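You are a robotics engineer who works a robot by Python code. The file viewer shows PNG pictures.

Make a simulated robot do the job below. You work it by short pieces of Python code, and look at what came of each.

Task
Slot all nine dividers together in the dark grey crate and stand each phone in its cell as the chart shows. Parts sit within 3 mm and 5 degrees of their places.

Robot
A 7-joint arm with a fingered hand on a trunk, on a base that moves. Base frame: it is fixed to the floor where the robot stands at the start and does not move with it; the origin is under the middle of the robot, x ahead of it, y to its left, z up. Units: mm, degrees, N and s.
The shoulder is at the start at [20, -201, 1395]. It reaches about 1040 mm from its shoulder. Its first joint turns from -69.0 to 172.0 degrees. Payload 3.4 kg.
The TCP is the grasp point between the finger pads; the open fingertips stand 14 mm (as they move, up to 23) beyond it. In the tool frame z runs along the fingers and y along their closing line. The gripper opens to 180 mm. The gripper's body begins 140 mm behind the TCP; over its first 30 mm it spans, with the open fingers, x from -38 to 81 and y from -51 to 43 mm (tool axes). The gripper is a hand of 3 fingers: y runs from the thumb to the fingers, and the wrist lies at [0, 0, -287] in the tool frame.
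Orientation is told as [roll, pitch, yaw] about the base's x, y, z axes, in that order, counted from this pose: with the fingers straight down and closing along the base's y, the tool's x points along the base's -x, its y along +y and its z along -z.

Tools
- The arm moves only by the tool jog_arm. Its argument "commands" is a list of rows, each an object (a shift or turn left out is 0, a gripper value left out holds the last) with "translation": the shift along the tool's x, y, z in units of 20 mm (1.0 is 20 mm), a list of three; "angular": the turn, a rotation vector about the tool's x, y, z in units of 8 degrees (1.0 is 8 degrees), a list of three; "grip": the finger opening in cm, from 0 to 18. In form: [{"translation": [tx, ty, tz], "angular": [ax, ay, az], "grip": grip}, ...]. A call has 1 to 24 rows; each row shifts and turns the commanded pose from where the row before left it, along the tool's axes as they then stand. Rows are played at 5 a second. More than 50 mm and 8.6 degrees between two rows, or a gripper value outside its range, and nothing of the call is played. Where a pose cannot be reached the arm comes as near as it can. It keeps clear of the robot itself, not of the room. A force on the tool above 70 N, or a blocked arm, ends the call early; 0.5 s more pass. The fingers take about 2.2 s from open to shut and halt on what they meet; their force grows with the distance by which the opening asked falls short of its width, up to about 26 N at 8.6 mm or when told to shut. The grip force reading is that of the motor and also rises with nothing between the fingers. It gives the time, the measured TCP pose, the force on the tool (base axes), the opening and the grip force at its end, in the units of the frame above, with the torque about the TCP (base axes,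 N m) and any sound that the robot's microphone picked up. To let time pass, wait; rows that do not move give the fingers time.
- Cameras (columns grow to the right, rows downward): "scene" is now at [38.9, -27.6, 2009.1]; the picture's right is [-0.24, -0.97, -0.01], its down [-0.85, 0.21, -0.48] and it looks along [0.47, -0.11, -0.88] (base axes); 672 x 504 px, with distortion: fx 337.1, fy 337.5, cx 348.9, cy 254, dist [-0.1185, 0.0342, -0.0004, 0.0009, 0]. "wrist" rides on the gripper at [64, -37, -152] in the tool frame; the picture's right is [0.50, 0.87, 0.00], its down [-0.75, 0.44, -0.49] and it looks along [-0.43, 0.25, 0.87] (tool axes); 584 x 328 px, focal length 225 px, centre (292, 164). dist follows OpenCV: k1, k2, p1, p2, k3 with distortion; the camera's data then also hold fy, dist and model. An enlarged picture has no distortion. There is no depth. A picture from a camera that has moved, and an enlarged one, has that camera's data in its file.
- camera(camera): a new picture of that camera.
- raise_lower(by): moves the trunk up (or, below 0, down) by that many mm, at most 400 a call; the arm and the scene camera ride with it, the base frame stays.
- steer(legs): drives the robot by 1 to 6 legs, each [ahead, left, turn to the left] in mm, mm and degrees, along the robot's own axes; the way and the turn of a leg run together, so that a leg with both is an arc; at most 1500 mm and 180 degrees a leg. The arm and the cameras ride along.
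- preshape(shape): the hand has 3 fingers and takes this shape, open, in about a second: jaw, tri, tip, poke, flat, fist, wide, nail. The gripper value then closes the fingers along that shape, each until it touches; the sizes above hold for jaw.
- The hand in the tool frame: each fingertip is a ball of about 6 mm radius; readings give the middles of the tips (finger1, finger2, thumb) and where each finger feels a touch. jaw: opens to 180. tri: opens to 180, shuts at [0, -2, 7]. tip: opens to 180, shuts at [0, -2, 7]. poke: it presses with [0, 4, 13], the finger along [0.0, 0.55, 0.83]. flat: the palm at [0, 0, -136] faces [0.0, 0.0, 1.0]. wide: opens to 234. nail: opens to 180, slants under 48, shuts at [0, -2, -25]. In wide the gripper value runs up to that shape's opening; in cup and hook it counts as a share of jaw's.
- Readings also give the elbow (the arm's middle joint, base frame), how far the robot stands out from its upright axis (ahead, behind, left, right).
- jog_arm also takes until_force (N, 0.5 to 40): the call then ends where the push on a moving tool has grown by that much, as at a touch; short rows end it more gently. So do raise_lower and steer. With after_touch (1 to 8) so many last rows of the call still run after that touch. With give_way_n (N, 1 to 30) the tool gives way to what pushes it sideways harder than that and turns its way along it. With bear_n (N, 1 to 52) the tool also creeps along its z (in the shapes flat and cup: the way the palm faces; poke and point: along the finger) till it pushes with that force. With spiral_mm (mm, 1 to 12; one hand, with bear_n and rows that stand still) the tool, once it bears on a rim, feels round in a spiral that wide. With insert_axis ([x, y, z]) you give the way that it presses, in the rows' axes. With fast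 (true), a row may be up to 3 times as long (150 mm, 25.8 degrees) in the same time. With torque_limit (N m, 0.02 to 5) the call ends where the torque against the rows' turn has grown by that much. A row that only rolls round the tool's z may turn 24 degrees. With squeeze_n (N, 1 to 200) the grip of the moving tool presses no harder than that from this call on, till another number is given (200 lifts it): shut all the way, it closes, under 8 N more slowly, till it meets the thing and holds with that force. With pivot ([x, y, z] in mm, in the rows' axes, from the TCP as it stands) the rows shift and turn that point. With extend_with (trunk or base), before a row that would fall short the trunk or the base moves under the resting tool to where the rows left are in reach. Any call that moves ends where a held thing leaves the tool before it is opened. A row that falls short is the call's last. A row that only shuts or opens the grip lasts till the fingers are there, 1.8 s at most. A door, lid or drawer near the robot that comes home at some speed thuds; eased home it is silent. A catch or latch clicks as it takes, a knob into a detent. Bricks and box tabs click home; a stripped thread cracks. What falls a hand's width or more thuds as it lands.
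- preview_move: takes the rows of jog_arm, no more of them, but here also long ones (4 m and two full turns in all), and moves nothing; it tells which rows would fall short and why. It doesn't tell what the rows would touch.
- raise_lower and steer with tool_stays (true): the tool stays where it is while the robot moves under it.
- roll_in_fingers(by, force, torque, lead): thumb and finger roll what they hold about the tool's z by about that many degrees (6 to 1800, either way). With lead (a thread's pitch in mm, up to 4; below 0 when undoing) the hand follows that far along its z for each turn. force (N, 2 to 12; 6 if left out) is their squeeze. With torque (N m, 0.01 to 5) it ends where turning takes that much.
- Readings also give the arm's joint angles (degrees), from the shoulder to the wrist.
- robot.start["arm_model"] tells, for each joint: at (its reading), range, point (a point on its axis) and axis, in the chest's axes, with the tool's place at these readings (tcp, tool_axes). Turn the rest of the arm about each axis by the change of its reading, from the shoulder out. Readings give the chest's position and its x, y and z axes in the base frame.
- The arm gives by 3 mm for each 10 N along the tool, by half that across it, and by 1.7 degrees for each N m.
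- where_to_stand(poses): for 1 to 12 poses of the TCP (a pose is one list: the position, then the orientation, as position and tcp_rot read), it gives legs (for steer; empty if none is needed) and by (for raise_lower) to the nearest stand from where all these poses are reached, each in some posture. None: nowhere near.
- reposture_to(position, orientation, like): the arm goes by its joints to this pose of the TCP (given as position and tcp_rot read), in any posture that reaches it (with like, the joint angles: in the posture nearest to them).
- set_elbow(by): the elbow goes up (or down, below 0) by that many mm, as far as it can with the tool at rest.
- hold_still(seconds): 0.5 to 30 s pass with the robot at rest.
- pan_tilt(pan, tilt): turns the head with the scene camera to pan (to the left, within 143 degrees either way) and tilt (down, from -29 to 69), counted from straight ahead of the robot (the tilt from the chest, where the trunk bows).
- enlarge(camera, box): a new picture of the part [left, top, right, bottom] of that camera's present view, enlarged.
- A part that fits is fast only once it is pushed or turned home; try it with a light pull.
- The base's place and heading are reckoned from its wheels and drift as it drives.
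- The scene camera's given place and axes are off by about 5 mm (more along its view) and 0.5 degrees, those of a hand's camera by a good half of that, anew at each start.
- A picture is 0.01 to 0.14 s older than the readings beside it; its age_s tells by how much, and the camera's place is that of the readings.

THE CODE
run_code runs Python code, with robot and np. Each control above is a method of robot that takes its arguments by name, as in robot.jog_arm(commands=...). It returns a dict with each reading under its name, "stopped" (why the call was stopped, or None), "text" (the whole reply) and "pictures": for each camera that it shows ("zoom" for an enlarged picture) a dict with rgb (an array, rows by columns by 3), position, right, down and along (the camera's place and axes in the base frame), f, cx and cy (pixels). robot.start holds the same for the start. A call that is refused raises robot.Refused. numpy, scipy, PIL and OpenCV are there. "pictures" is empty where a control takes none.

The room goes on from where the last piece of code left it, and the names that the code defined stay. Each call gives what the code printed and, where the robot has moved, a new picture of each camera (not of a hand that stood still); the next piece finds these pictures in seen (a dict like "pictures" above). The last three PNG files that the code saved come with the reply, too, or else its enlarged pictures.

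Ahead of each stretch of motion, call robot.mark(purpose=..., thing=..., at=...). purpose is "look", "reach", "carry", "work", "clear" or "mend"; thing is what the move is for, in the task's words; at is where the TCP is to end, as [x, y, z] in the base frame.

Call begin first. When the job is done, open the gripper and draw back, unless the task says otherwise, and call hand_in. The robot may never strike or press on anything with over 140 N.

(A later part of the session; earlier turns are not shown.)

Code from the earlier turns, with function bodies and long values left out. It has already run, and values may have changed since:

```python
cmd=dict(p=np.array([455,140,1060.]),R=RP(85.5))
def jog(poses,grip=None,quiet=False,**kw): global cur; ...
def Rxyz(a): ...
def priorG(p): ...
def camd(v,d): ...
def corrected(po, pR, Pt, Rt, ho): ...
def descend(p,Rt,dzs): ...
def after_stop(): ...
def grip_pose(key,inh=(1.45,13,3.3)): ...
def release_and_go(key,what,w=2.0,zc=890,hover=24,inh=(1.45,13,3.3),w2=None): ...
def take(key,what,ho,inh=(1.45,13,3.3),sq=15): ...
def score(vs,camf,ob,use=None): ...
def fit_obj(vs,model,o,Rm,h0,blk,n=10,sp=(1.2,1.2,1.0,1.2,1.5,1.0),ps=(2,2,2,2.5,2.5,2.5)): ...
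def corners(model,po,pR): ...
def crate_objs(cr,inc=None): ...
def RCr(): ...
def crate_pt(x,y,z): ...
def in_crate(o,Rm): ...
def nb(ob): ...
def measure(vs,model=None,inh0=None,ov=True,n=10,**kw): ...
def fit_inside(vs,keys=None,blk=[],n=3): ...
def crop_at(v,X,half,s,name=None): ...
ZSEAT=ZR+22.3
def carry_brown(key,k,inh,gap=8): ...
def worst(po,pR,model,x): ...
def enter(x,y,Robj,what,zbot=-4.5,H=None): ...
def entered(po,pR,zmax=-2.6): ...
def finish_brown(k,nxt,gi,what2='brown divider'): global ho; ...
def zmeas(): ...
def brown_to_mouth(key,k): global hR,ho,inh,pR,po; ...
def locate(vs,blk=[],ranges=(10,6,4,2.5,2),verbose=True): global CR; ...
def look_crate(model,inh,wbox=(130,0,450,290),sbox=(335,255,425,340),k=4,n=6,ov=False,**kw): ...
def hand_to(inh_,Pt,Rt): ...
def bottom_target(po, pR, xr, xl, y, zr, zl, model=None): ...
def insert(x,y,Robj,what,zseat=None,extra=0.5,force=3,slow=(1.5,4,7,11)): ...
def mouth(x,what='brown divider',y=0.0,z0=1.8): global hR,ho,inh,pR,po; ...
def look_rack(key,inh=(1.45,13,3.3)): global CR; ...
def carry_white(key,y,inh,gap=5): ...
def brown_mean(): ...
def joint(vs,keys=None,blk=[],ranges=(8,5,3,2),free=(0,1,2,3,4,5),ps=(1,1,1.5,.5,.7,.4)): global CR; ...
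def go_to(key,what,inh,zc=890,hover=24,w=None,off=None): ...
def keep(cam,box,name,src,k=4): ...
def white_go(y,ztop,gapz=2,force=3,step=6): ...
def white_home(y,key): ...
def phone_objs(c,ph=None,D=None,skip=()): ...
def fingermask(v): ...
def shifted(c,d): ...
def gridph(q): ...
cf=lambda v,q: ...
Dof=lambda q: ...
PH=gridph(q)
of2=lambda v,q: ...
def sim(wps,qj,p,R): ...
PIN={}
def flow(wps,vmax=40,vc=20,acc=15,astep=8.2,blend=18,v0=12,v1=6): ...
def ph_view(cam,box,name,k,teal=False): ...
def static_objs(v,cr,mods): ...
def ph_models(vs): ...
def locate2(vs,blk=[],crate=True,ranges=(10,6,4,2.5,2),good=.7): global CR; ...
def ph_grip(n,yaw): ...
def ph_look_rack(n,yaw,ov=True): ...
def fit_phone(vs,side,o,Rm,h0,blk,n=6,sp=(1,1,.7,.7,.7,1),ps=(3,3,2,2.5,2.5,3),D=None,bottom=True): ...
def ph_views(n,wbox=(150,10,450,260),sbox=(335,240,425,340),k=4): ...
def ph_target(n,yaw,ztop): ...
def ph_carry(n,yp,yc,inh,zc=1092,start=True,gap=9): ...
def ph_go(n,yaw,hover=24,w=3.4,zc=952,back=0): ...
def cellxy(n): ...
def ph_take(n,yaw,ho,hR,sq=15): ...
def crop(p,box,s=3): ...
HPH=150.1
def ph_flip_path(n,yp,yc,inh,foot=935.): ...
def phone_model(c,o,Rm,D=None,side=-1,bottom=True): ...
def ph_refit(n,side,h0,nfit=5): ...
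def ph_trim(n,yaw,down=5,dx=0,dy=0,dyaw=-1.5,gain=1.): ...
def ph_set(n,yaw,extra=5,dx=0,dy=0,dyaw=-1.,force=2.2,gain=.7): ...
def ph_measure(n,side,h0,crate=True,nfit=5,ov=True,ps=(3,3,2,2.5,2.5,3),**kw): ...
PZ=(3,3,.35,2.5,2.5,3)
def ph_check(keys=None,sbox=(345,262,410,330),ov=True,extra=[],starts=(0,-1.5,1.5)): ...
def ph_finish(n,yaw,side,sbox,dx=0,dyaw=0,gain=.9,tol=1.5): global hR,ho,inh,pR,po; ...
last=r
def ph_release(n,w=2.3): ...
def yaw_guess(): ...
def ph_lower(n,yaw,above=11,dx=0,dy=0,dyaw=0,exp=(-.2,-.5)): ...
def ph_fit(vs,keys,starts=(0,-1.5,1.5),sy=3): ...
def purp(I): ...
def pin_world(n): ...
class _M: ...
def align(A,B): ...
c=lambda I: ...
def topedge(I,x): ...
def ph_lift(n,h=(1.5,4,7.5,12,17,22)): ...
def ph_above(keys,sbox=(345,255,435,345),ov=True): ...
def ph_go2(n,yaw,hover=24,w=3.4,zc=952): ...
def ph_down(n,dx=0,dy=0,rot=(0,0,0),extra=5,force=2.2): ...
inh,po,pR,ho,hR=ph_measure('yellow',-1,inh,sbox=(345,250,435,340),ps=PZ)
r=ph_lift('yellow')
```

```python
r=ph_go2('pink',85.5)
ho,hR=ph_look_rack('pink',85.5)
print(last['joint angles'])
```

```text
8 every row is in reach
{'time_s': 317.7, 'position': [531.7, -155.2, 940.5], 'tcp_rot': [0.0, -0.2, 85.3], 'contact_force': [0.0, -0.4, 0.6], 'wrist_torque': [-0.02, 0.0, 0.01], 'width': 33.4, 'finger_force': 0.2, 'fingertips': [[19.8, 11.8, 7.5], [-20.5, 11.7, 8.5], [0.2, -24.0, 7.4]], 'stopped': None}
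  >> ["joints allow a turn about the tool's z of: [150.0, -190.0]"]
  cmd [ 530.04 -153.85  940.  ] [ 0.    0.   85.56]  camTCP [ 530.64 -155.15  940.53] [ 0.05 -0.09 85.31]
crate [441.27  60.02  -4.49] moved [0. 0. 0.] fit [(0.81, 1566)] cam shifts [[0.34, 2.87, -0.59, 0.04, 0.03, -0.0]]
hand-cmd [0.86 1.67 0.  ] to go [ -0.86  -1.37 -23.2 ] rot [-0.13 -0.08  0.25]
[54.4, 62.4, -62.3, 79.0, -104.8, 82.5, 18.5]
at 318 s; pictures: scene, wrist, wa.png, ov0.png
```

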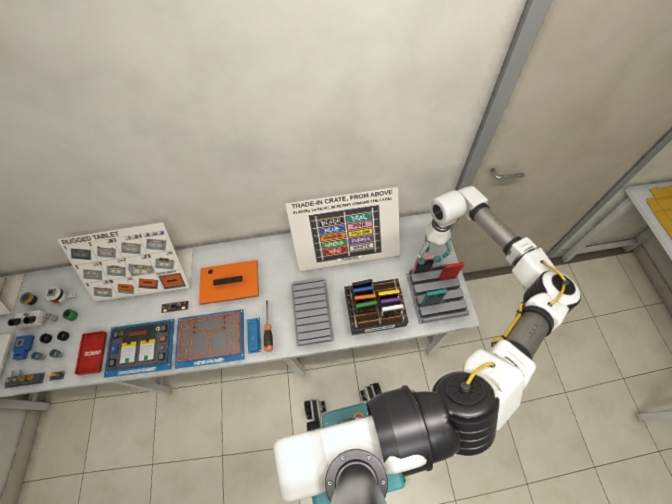

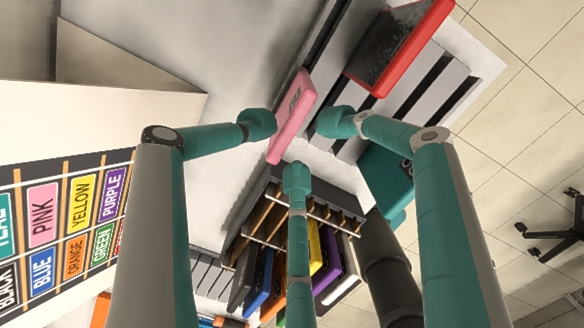

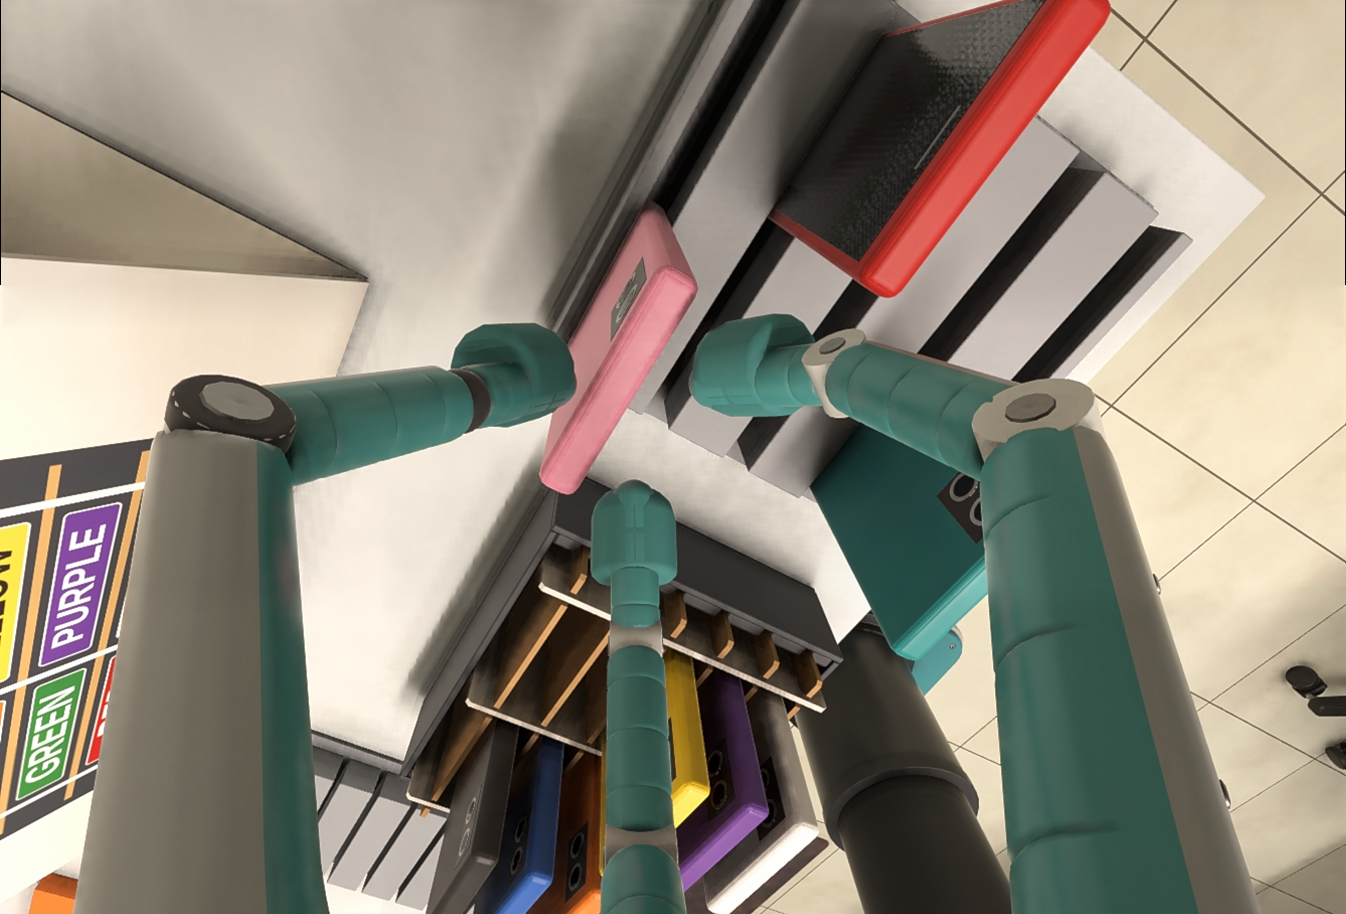

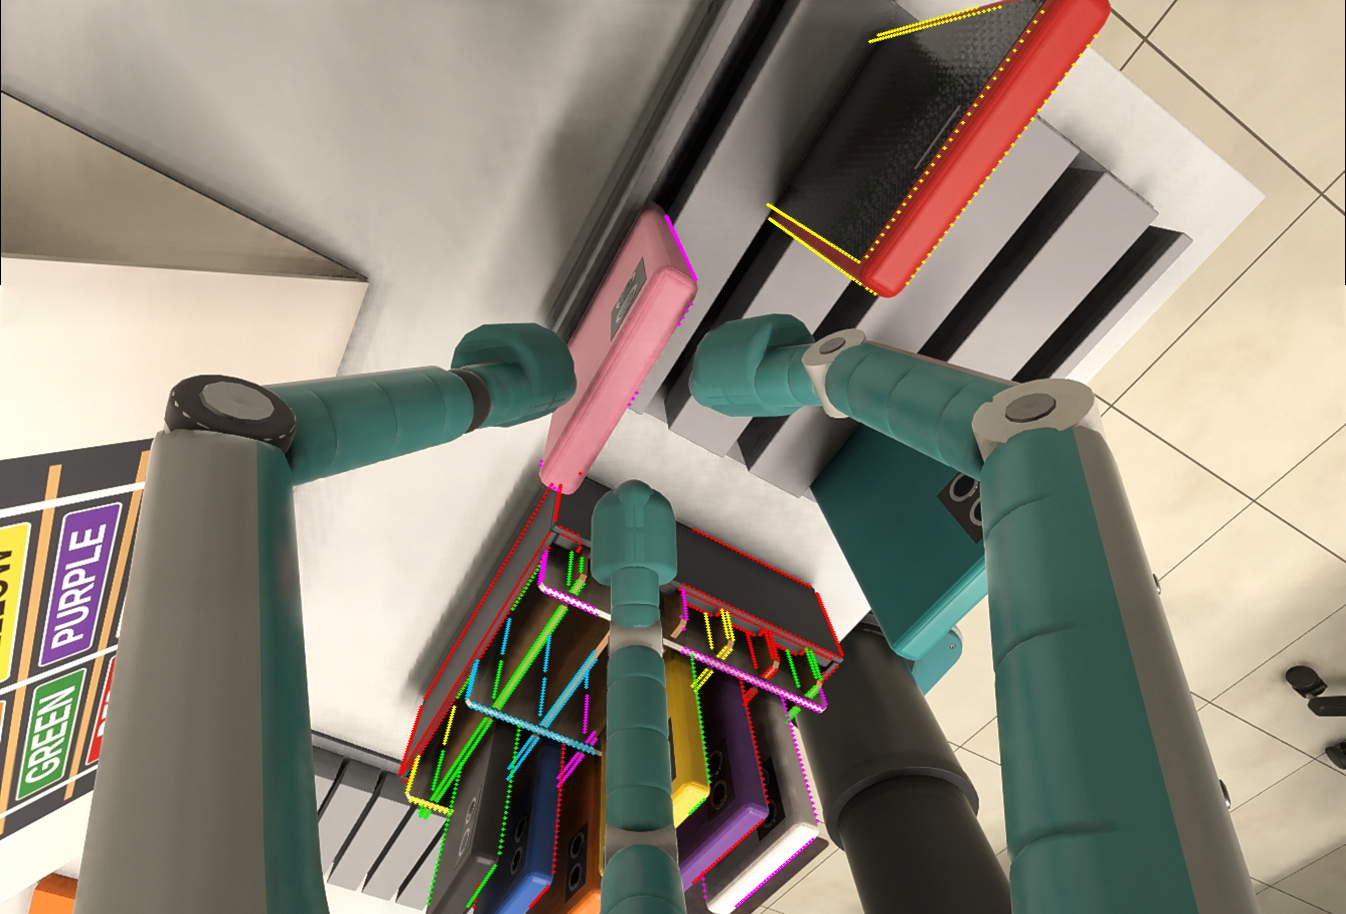

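```python
ok=ph_take('pink',85.5,ho+[0.3,-.4,0],hR);print(ok)
if ok:
    pb=PH.pop('pink')
    inh0,po,pR,ho,hR=ph_measure('pink',-1,[5.8,0.5,.8,0,0,yaw_guess()],crate=False,sbox=(400,230,490,310),nfit=3,ov=True)
```

```text
{'time_s': 319.2, 'position': [530.5, -155.8, 915.8], 'tcp_rot': [0.0, -0.1, 85.3], 'contact_force': [0.0, 0.6, -0.6], 'wrist_torque': [0.01, -0.04, 0.02], 'width': 33.4, 'finger_force': 0.1, 'fingertips': [[19.8, 11.8, 7.5], [-20.5, 11.7, 8.5], [0.2, -24.0, 7.4]], 'stopped': None}
  >> ["joints allow a turn about the tool's z of: [150.0, -190.0]"]
  cmd [ 528.88 -154.82  916.8 ] [ 0.    0.   85.56]  camTCP [ 530.65 -155.1   916.87] [ 0.   -0.15 85.34]
{'time_s': 321.5, 'position': [529.8, -156.8, 916.3], 'tcp_rot': [0.0, -0.1, 85.3], 'contact_force': [-1.0, 0.6, -0.4], 'wrist_torque': [0.05, -0.03, 0.01], 'width': 13.8, 'finger_force': 15.4, 'fingertips': [[6.5, 4.4, 5.2], [-2.3, 5.2, 5.8], [-0.5, -15.5, 7.2]], 'stopped': None}
  >> ['mean force: [0.28, 0.04, 0.16]', 'touch: [[4.2, 2.8, 5.8], [-0.9, 1.5, 6.2], [-0.2, -11.7, 6.3]]', "joints allow a turn about the tool's z of: [150.0, -190.0]"]
  cmd [ 528.88 -154.82  916.8 ] [ 0.    0.   85.56]  camTCP [ 530.26 -155.83  915.27] [-0.04 -0.08 85.23]
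True
crate [441.27  60.02  -4.49] moved [0. 0. 0.] fit [(0.8, 1253), (0.67, 595)] cam shifts [[-0.2, 2.71, 1.22, -0.0, 0.07, 0.03], [0.05, -0.04, 0.52, 0.01, -0.01, -0.03]]
     109 [(0.92, 72), (0.71, 159)] [ 5.15 -0.35  1.57  0.4   0.04  0.98]
     109 [(0.92, 72), (0.7, 159)] [ 5.15 -0.35  1.57  0.4   0.05  0.97]
     39 [(0.4, 77), (0.5, 157)] [ 5.81  0.18  1.16 -0.05 -0.61  2.95]
     sd [0.11 0.12 0.26 0.22 0.3  0.1 ]
hand-cmd [ 0.98  1.66 -0.27] top in crate [ 110.15 -205.96   91.78] [0.48 0.07 0.73] bottom [ 109.95 -204.71  -58.31] cell [ 26.7 -42. ]
at 322 s; pictures: scene, wrist, sb.png, ov0.png, ov1.png
```

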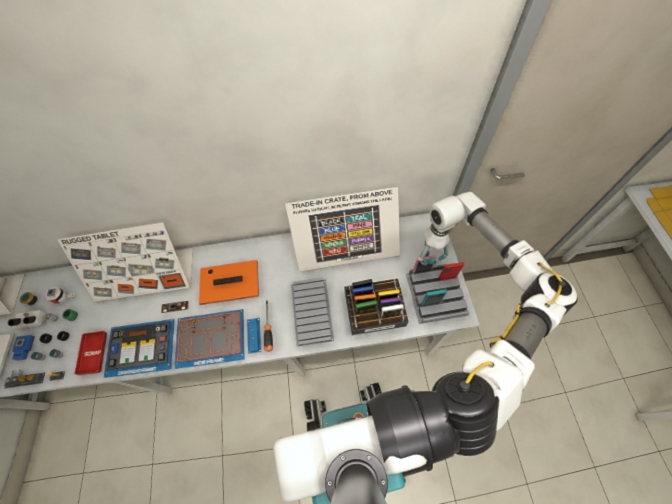

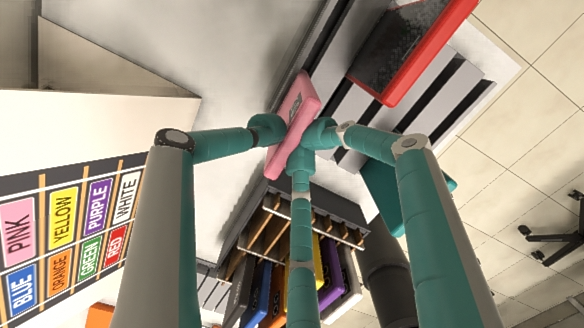

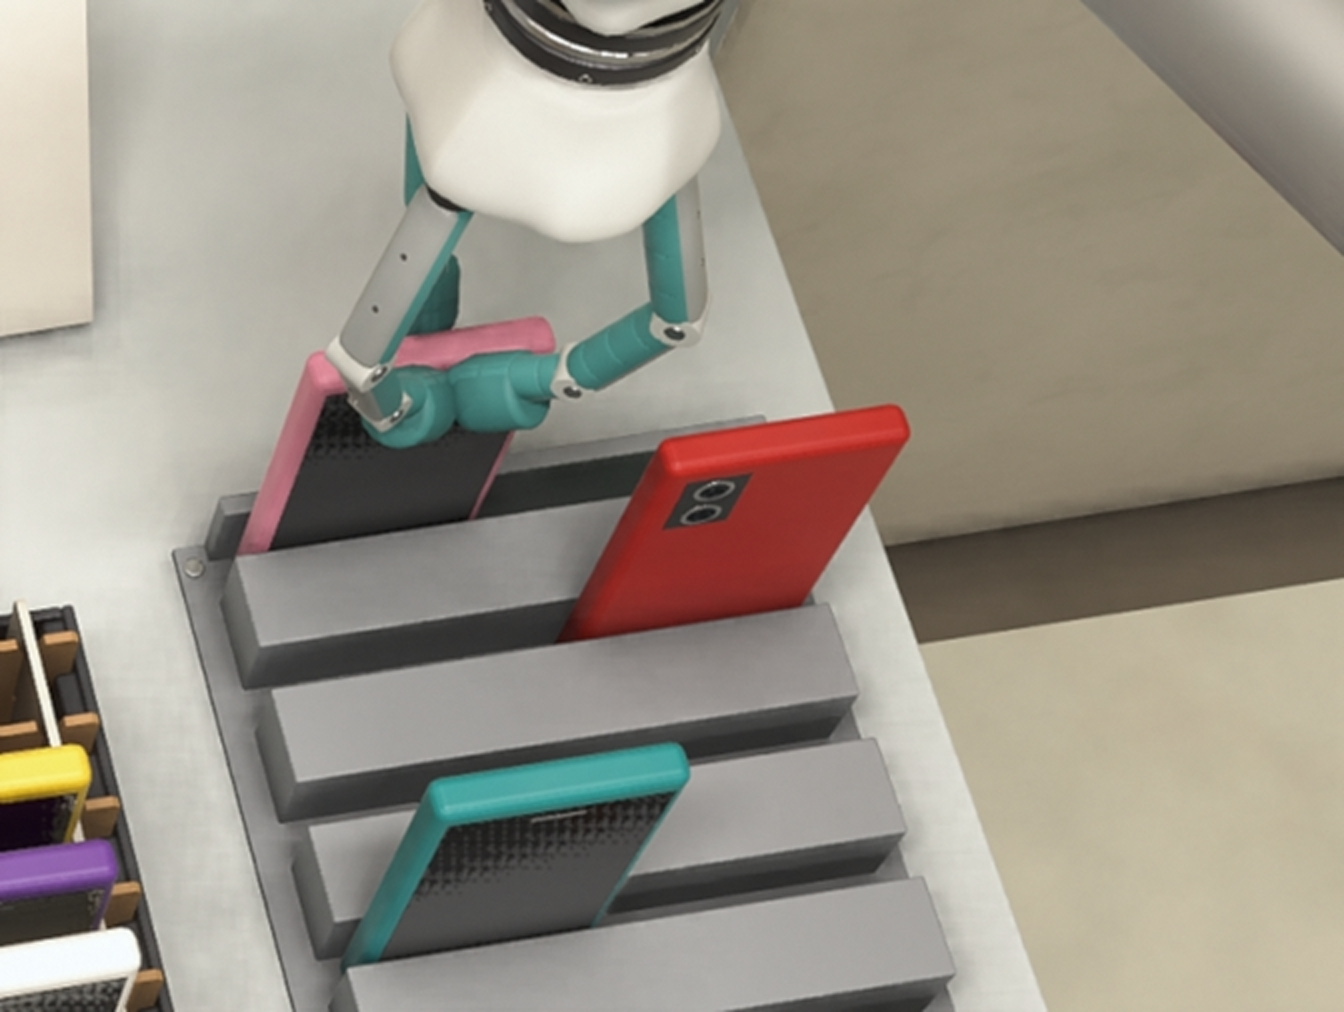

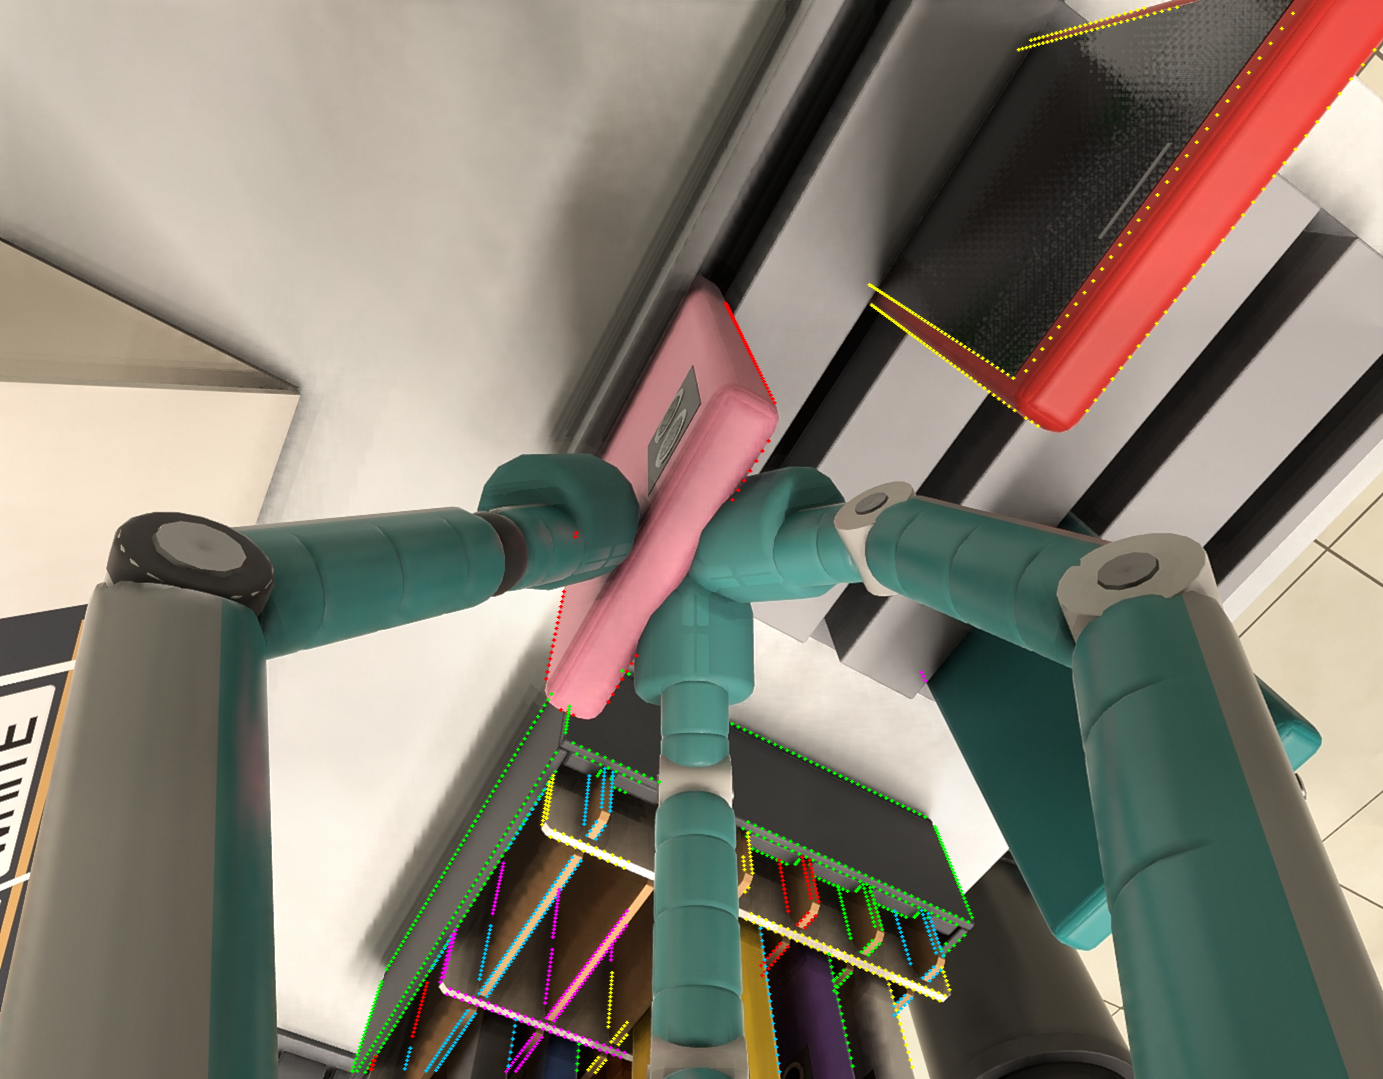

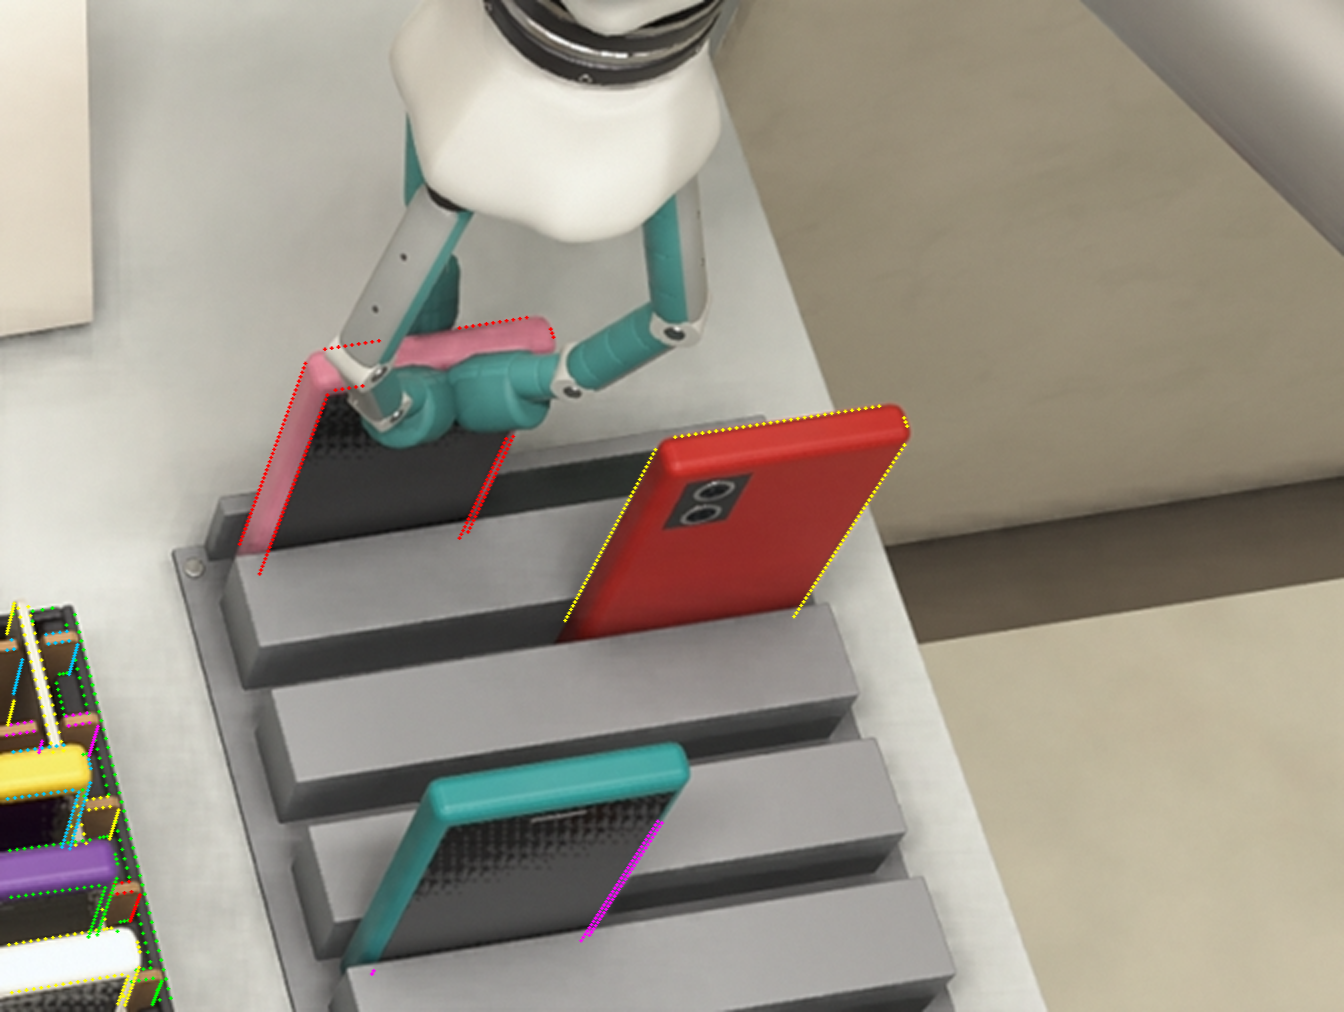

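```python
inh=inh0.copy();inh[5]=2.5;inh[3:5]=[0,0]
ps=ph_carry('pink',85.5,85.5,inh,start=True,zc=ZSEAT+HPH+30,gap=12)
if len(ps)<=24:
    r=jog(ps)
    print(yaw_guess())
    h0=inh.copy();h0[5]=yaw_guess()
    inh,po,pR,ho,hR=ph_measure('pink',-1,h0,sbox=(345,240,435,335),ps=(3,3,.8,2.5,2.5,3))
```

```text
15 every row is in reach
{'time_s': 325.6, 'position': [458.1, 13.8, 1010.7], 'tcp_rot': [-0.1, 0.0, 83.2], 'contact_force': [-0.8, 0.3, -1.2], 'wrist_torque': [-0.05, 0.03, 0.01], 'width': 14.0, 'finger_force': 15.5, 'fingertips': [[6.3, 2.6, 4.9], [-2.7, 3.0, 5.5], [-0.3, -16.3, 7.3]], 'stopped': None}
  >> ['touch: [[4.1, 1.4, 6.1], [-0.6, -0.4, 6.6], [-0.4, -14.2, 6.9]]', "joints allow a turn about the tool's z of: [120.0, -220.0]"]
  cmd [ 459.54   16.54 1009.14] [ 0.    0.   83.01]  camTCP [ 457.75   14.62 1010.22] [-0.03 -0.04 83.18]
2.34
crate [441.28  60.05  -4.49] moved [ 0.    0.03 -0.  ] fit [(0.75, 1733), (0.7, 2849)] cam shifts [[1.07, 0.08, -0.68, 0.06, 0.1, 0.0], [0.17, -0.62, -0.51, 0.01, -0.01, 0.01]]
     137 [(0.87, 102), (0.77, 169)] [ 6.35  0.14  1.44 -0.38  0.01  1.53]
     137 [(0.87, 102), (0.77, 169)] [ 6.33  0.15  1.5  -0.38 -0.    1.52]
     136 [(0.87, 102), (0.76, 169)] [ 6.34  0.14  1.49 -0.38  0.    1.52]
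     sd [0.12 0.11 0.33 0.07 0.07 0.11]
hand-cmd [-0.99 -1.67  0.52] top in crate [ 27.1  -43.81 184.78] [-0.29  0.08 -0.8 ] bottom [ 26.87 -44.56  34.68] cell [ 26.7 -42. ]
at 326 s; pictures: scene, wrist, sb.png, ov0.png, ov1.png
```

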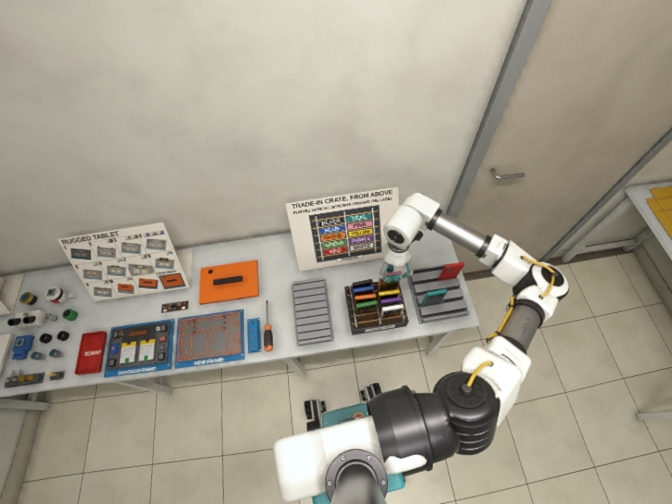

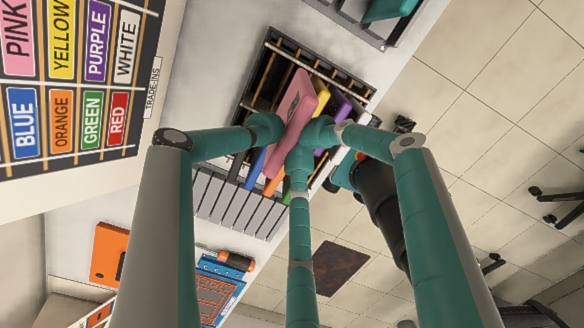

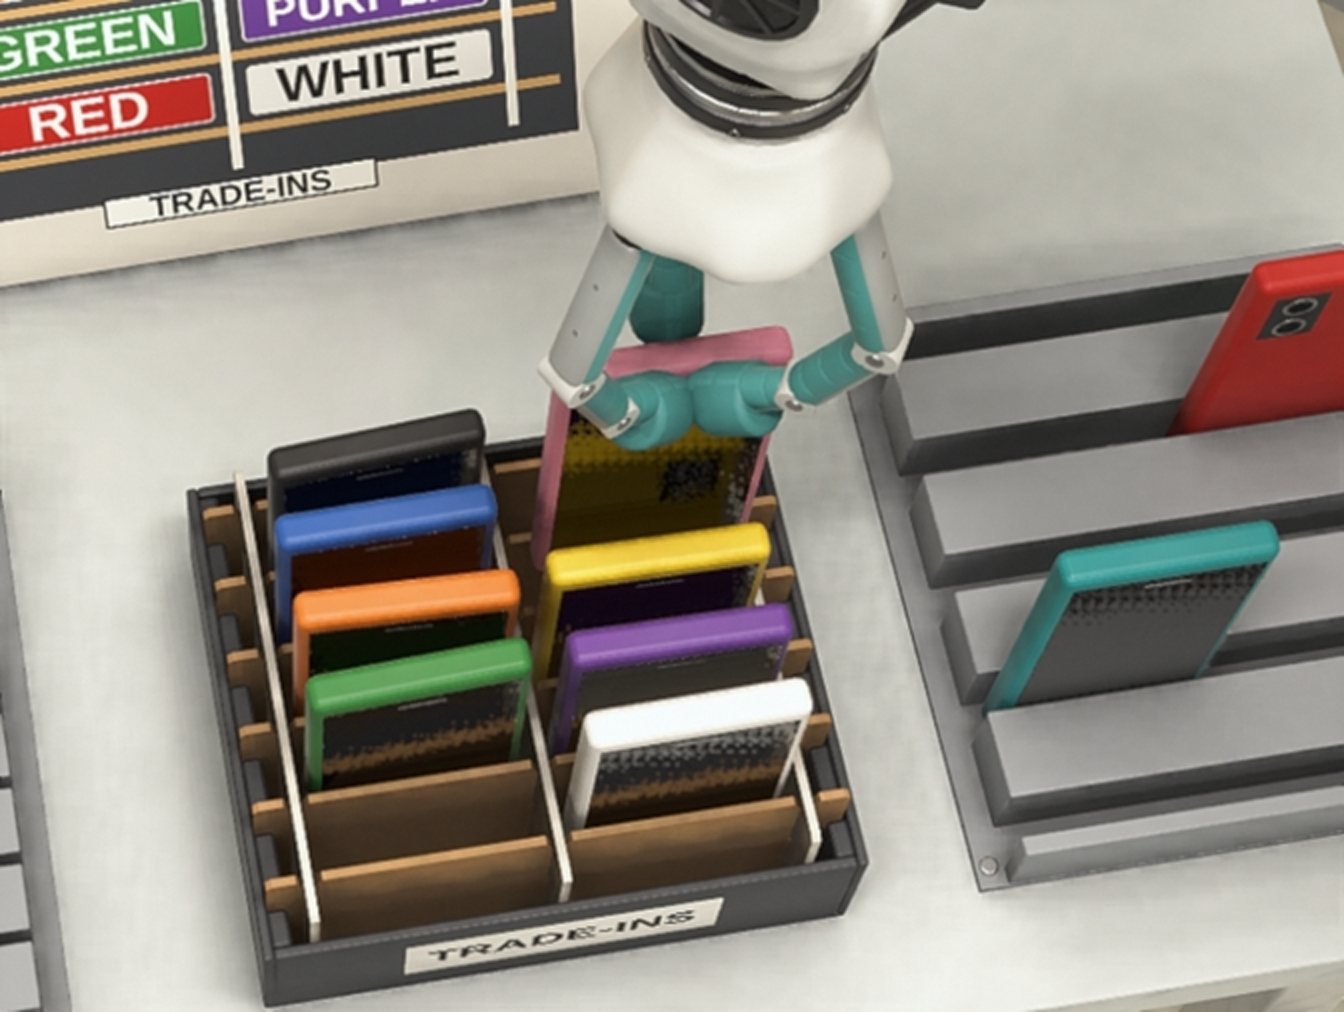

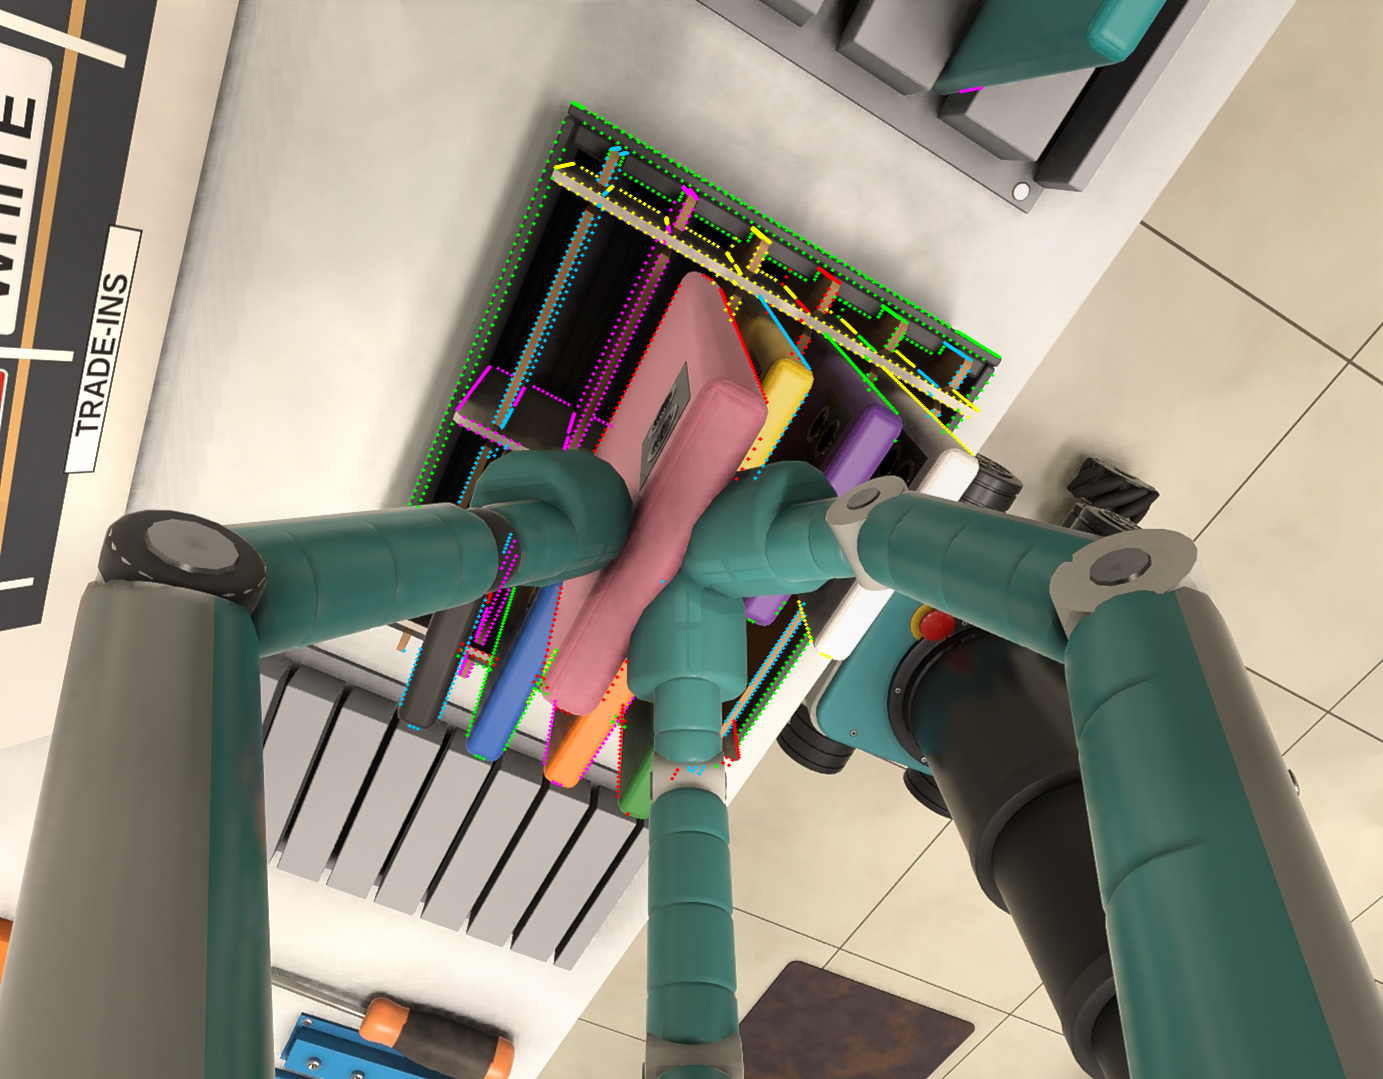

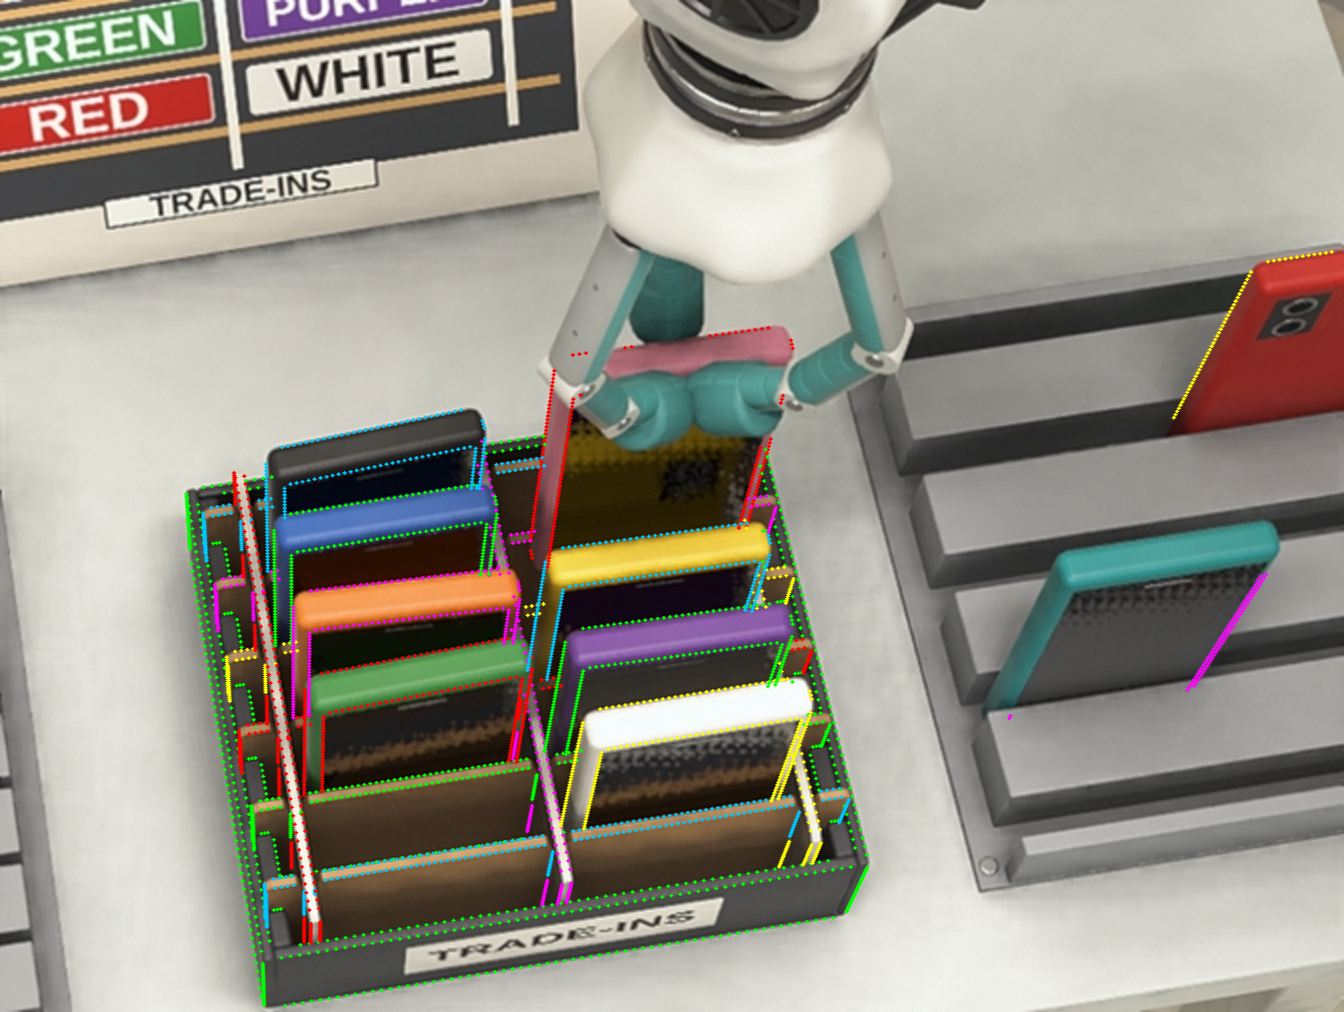

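```python
inhH=inh.copy()
r=ph_lower('pink',85.5,above=11,dx=0.4,dy=0.3,dyaw=0.3,exp=(0.1,-1.7))
print(yaw_guess())
inh,po,pR,ho,hR=ph_measure('pink',-1,inh,sbox=(345,245,435,335),ps=PZ)
def foot_h():
    h=inh.copy();h[4]=inhH[4];return in_crate(po+hR@Rxyz(h[3:])@[0,0,-HPH],pR)[0]
print('foot with the tilt seen at the hover',foot_h())
```

```text
shift [-0.61  2.01 -0.01] [-0.08 -0.29 84.11] 80.4033809323189
{'time_s': 328.0, 'position': [460.0, 16.9, 929.7], 'tcp_rot': [-0.2, -0.3, 84.1], 'contact_force': [0.0, -0.8, -1.8], 'wrist_torque': [0.0, -0.01, 0.01], 'width': 14.0, 'finger_force': 14.8, 'fingertips': [[6.8, 3.0, 5.7], [-2.7, 3.0, 5.5], [-0.3, -16.3, 7.3]], 'stopped': None}
  >> ['touch: [[4.7, 0.4, 4.8], [-1.6, 0.4, 7.5], [-0.2, -14.2, 6.4]]', "joints allow a turn about the tool's z of: [130.0, -220.0]"]
  cmd [458.93  18.55 928.73] [-0.08 -0.29 84.11]  camTCP [459.59  16.01 929.37] [-0.19 -0.25 84.05]
2.665
crate [441.14  60.37  -4.49] moved [-0.14  0.32  0.  ] fit [(0.73, 1684), (0.69, 2842)] cam shifts [[0.58, 0.97, -0.57, 0.31, 0.09, -0.03], [0.1, -0.39, -0.69, 0.01, -0.01, 0.01]]
     79 [(0.92, 90), (0.57, 86)] [ 7.1  -0.48  1.6  -0.05  0.94  2.79]
     78 [(0.87, 97), (0.58, 85)] [ 7.13 -0.51  1.61  0.09  1.12  2.77]
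     77 [(0.85, 99), (0.56, 85)] [ 7.14 -0.51  1.6   0.12  1.15  2.76]
     sd [0.09 0.12 0.22 0.12 0.12 0.11]
hand-cmd [ 1.03 -0.73  0.47] top in crate [ 29.17 -41.62 104.49] [0.5  0.85 1.31] bottom [ 26.92 -40.38 -45.59] cell [ 26.7 -42. ]
foot with the tilt seen at the hover [ 29.35 -40.32 -45.61]
at 328 s; pictures: scene, wrist, sb.png, ov0.png, ov1.png
```

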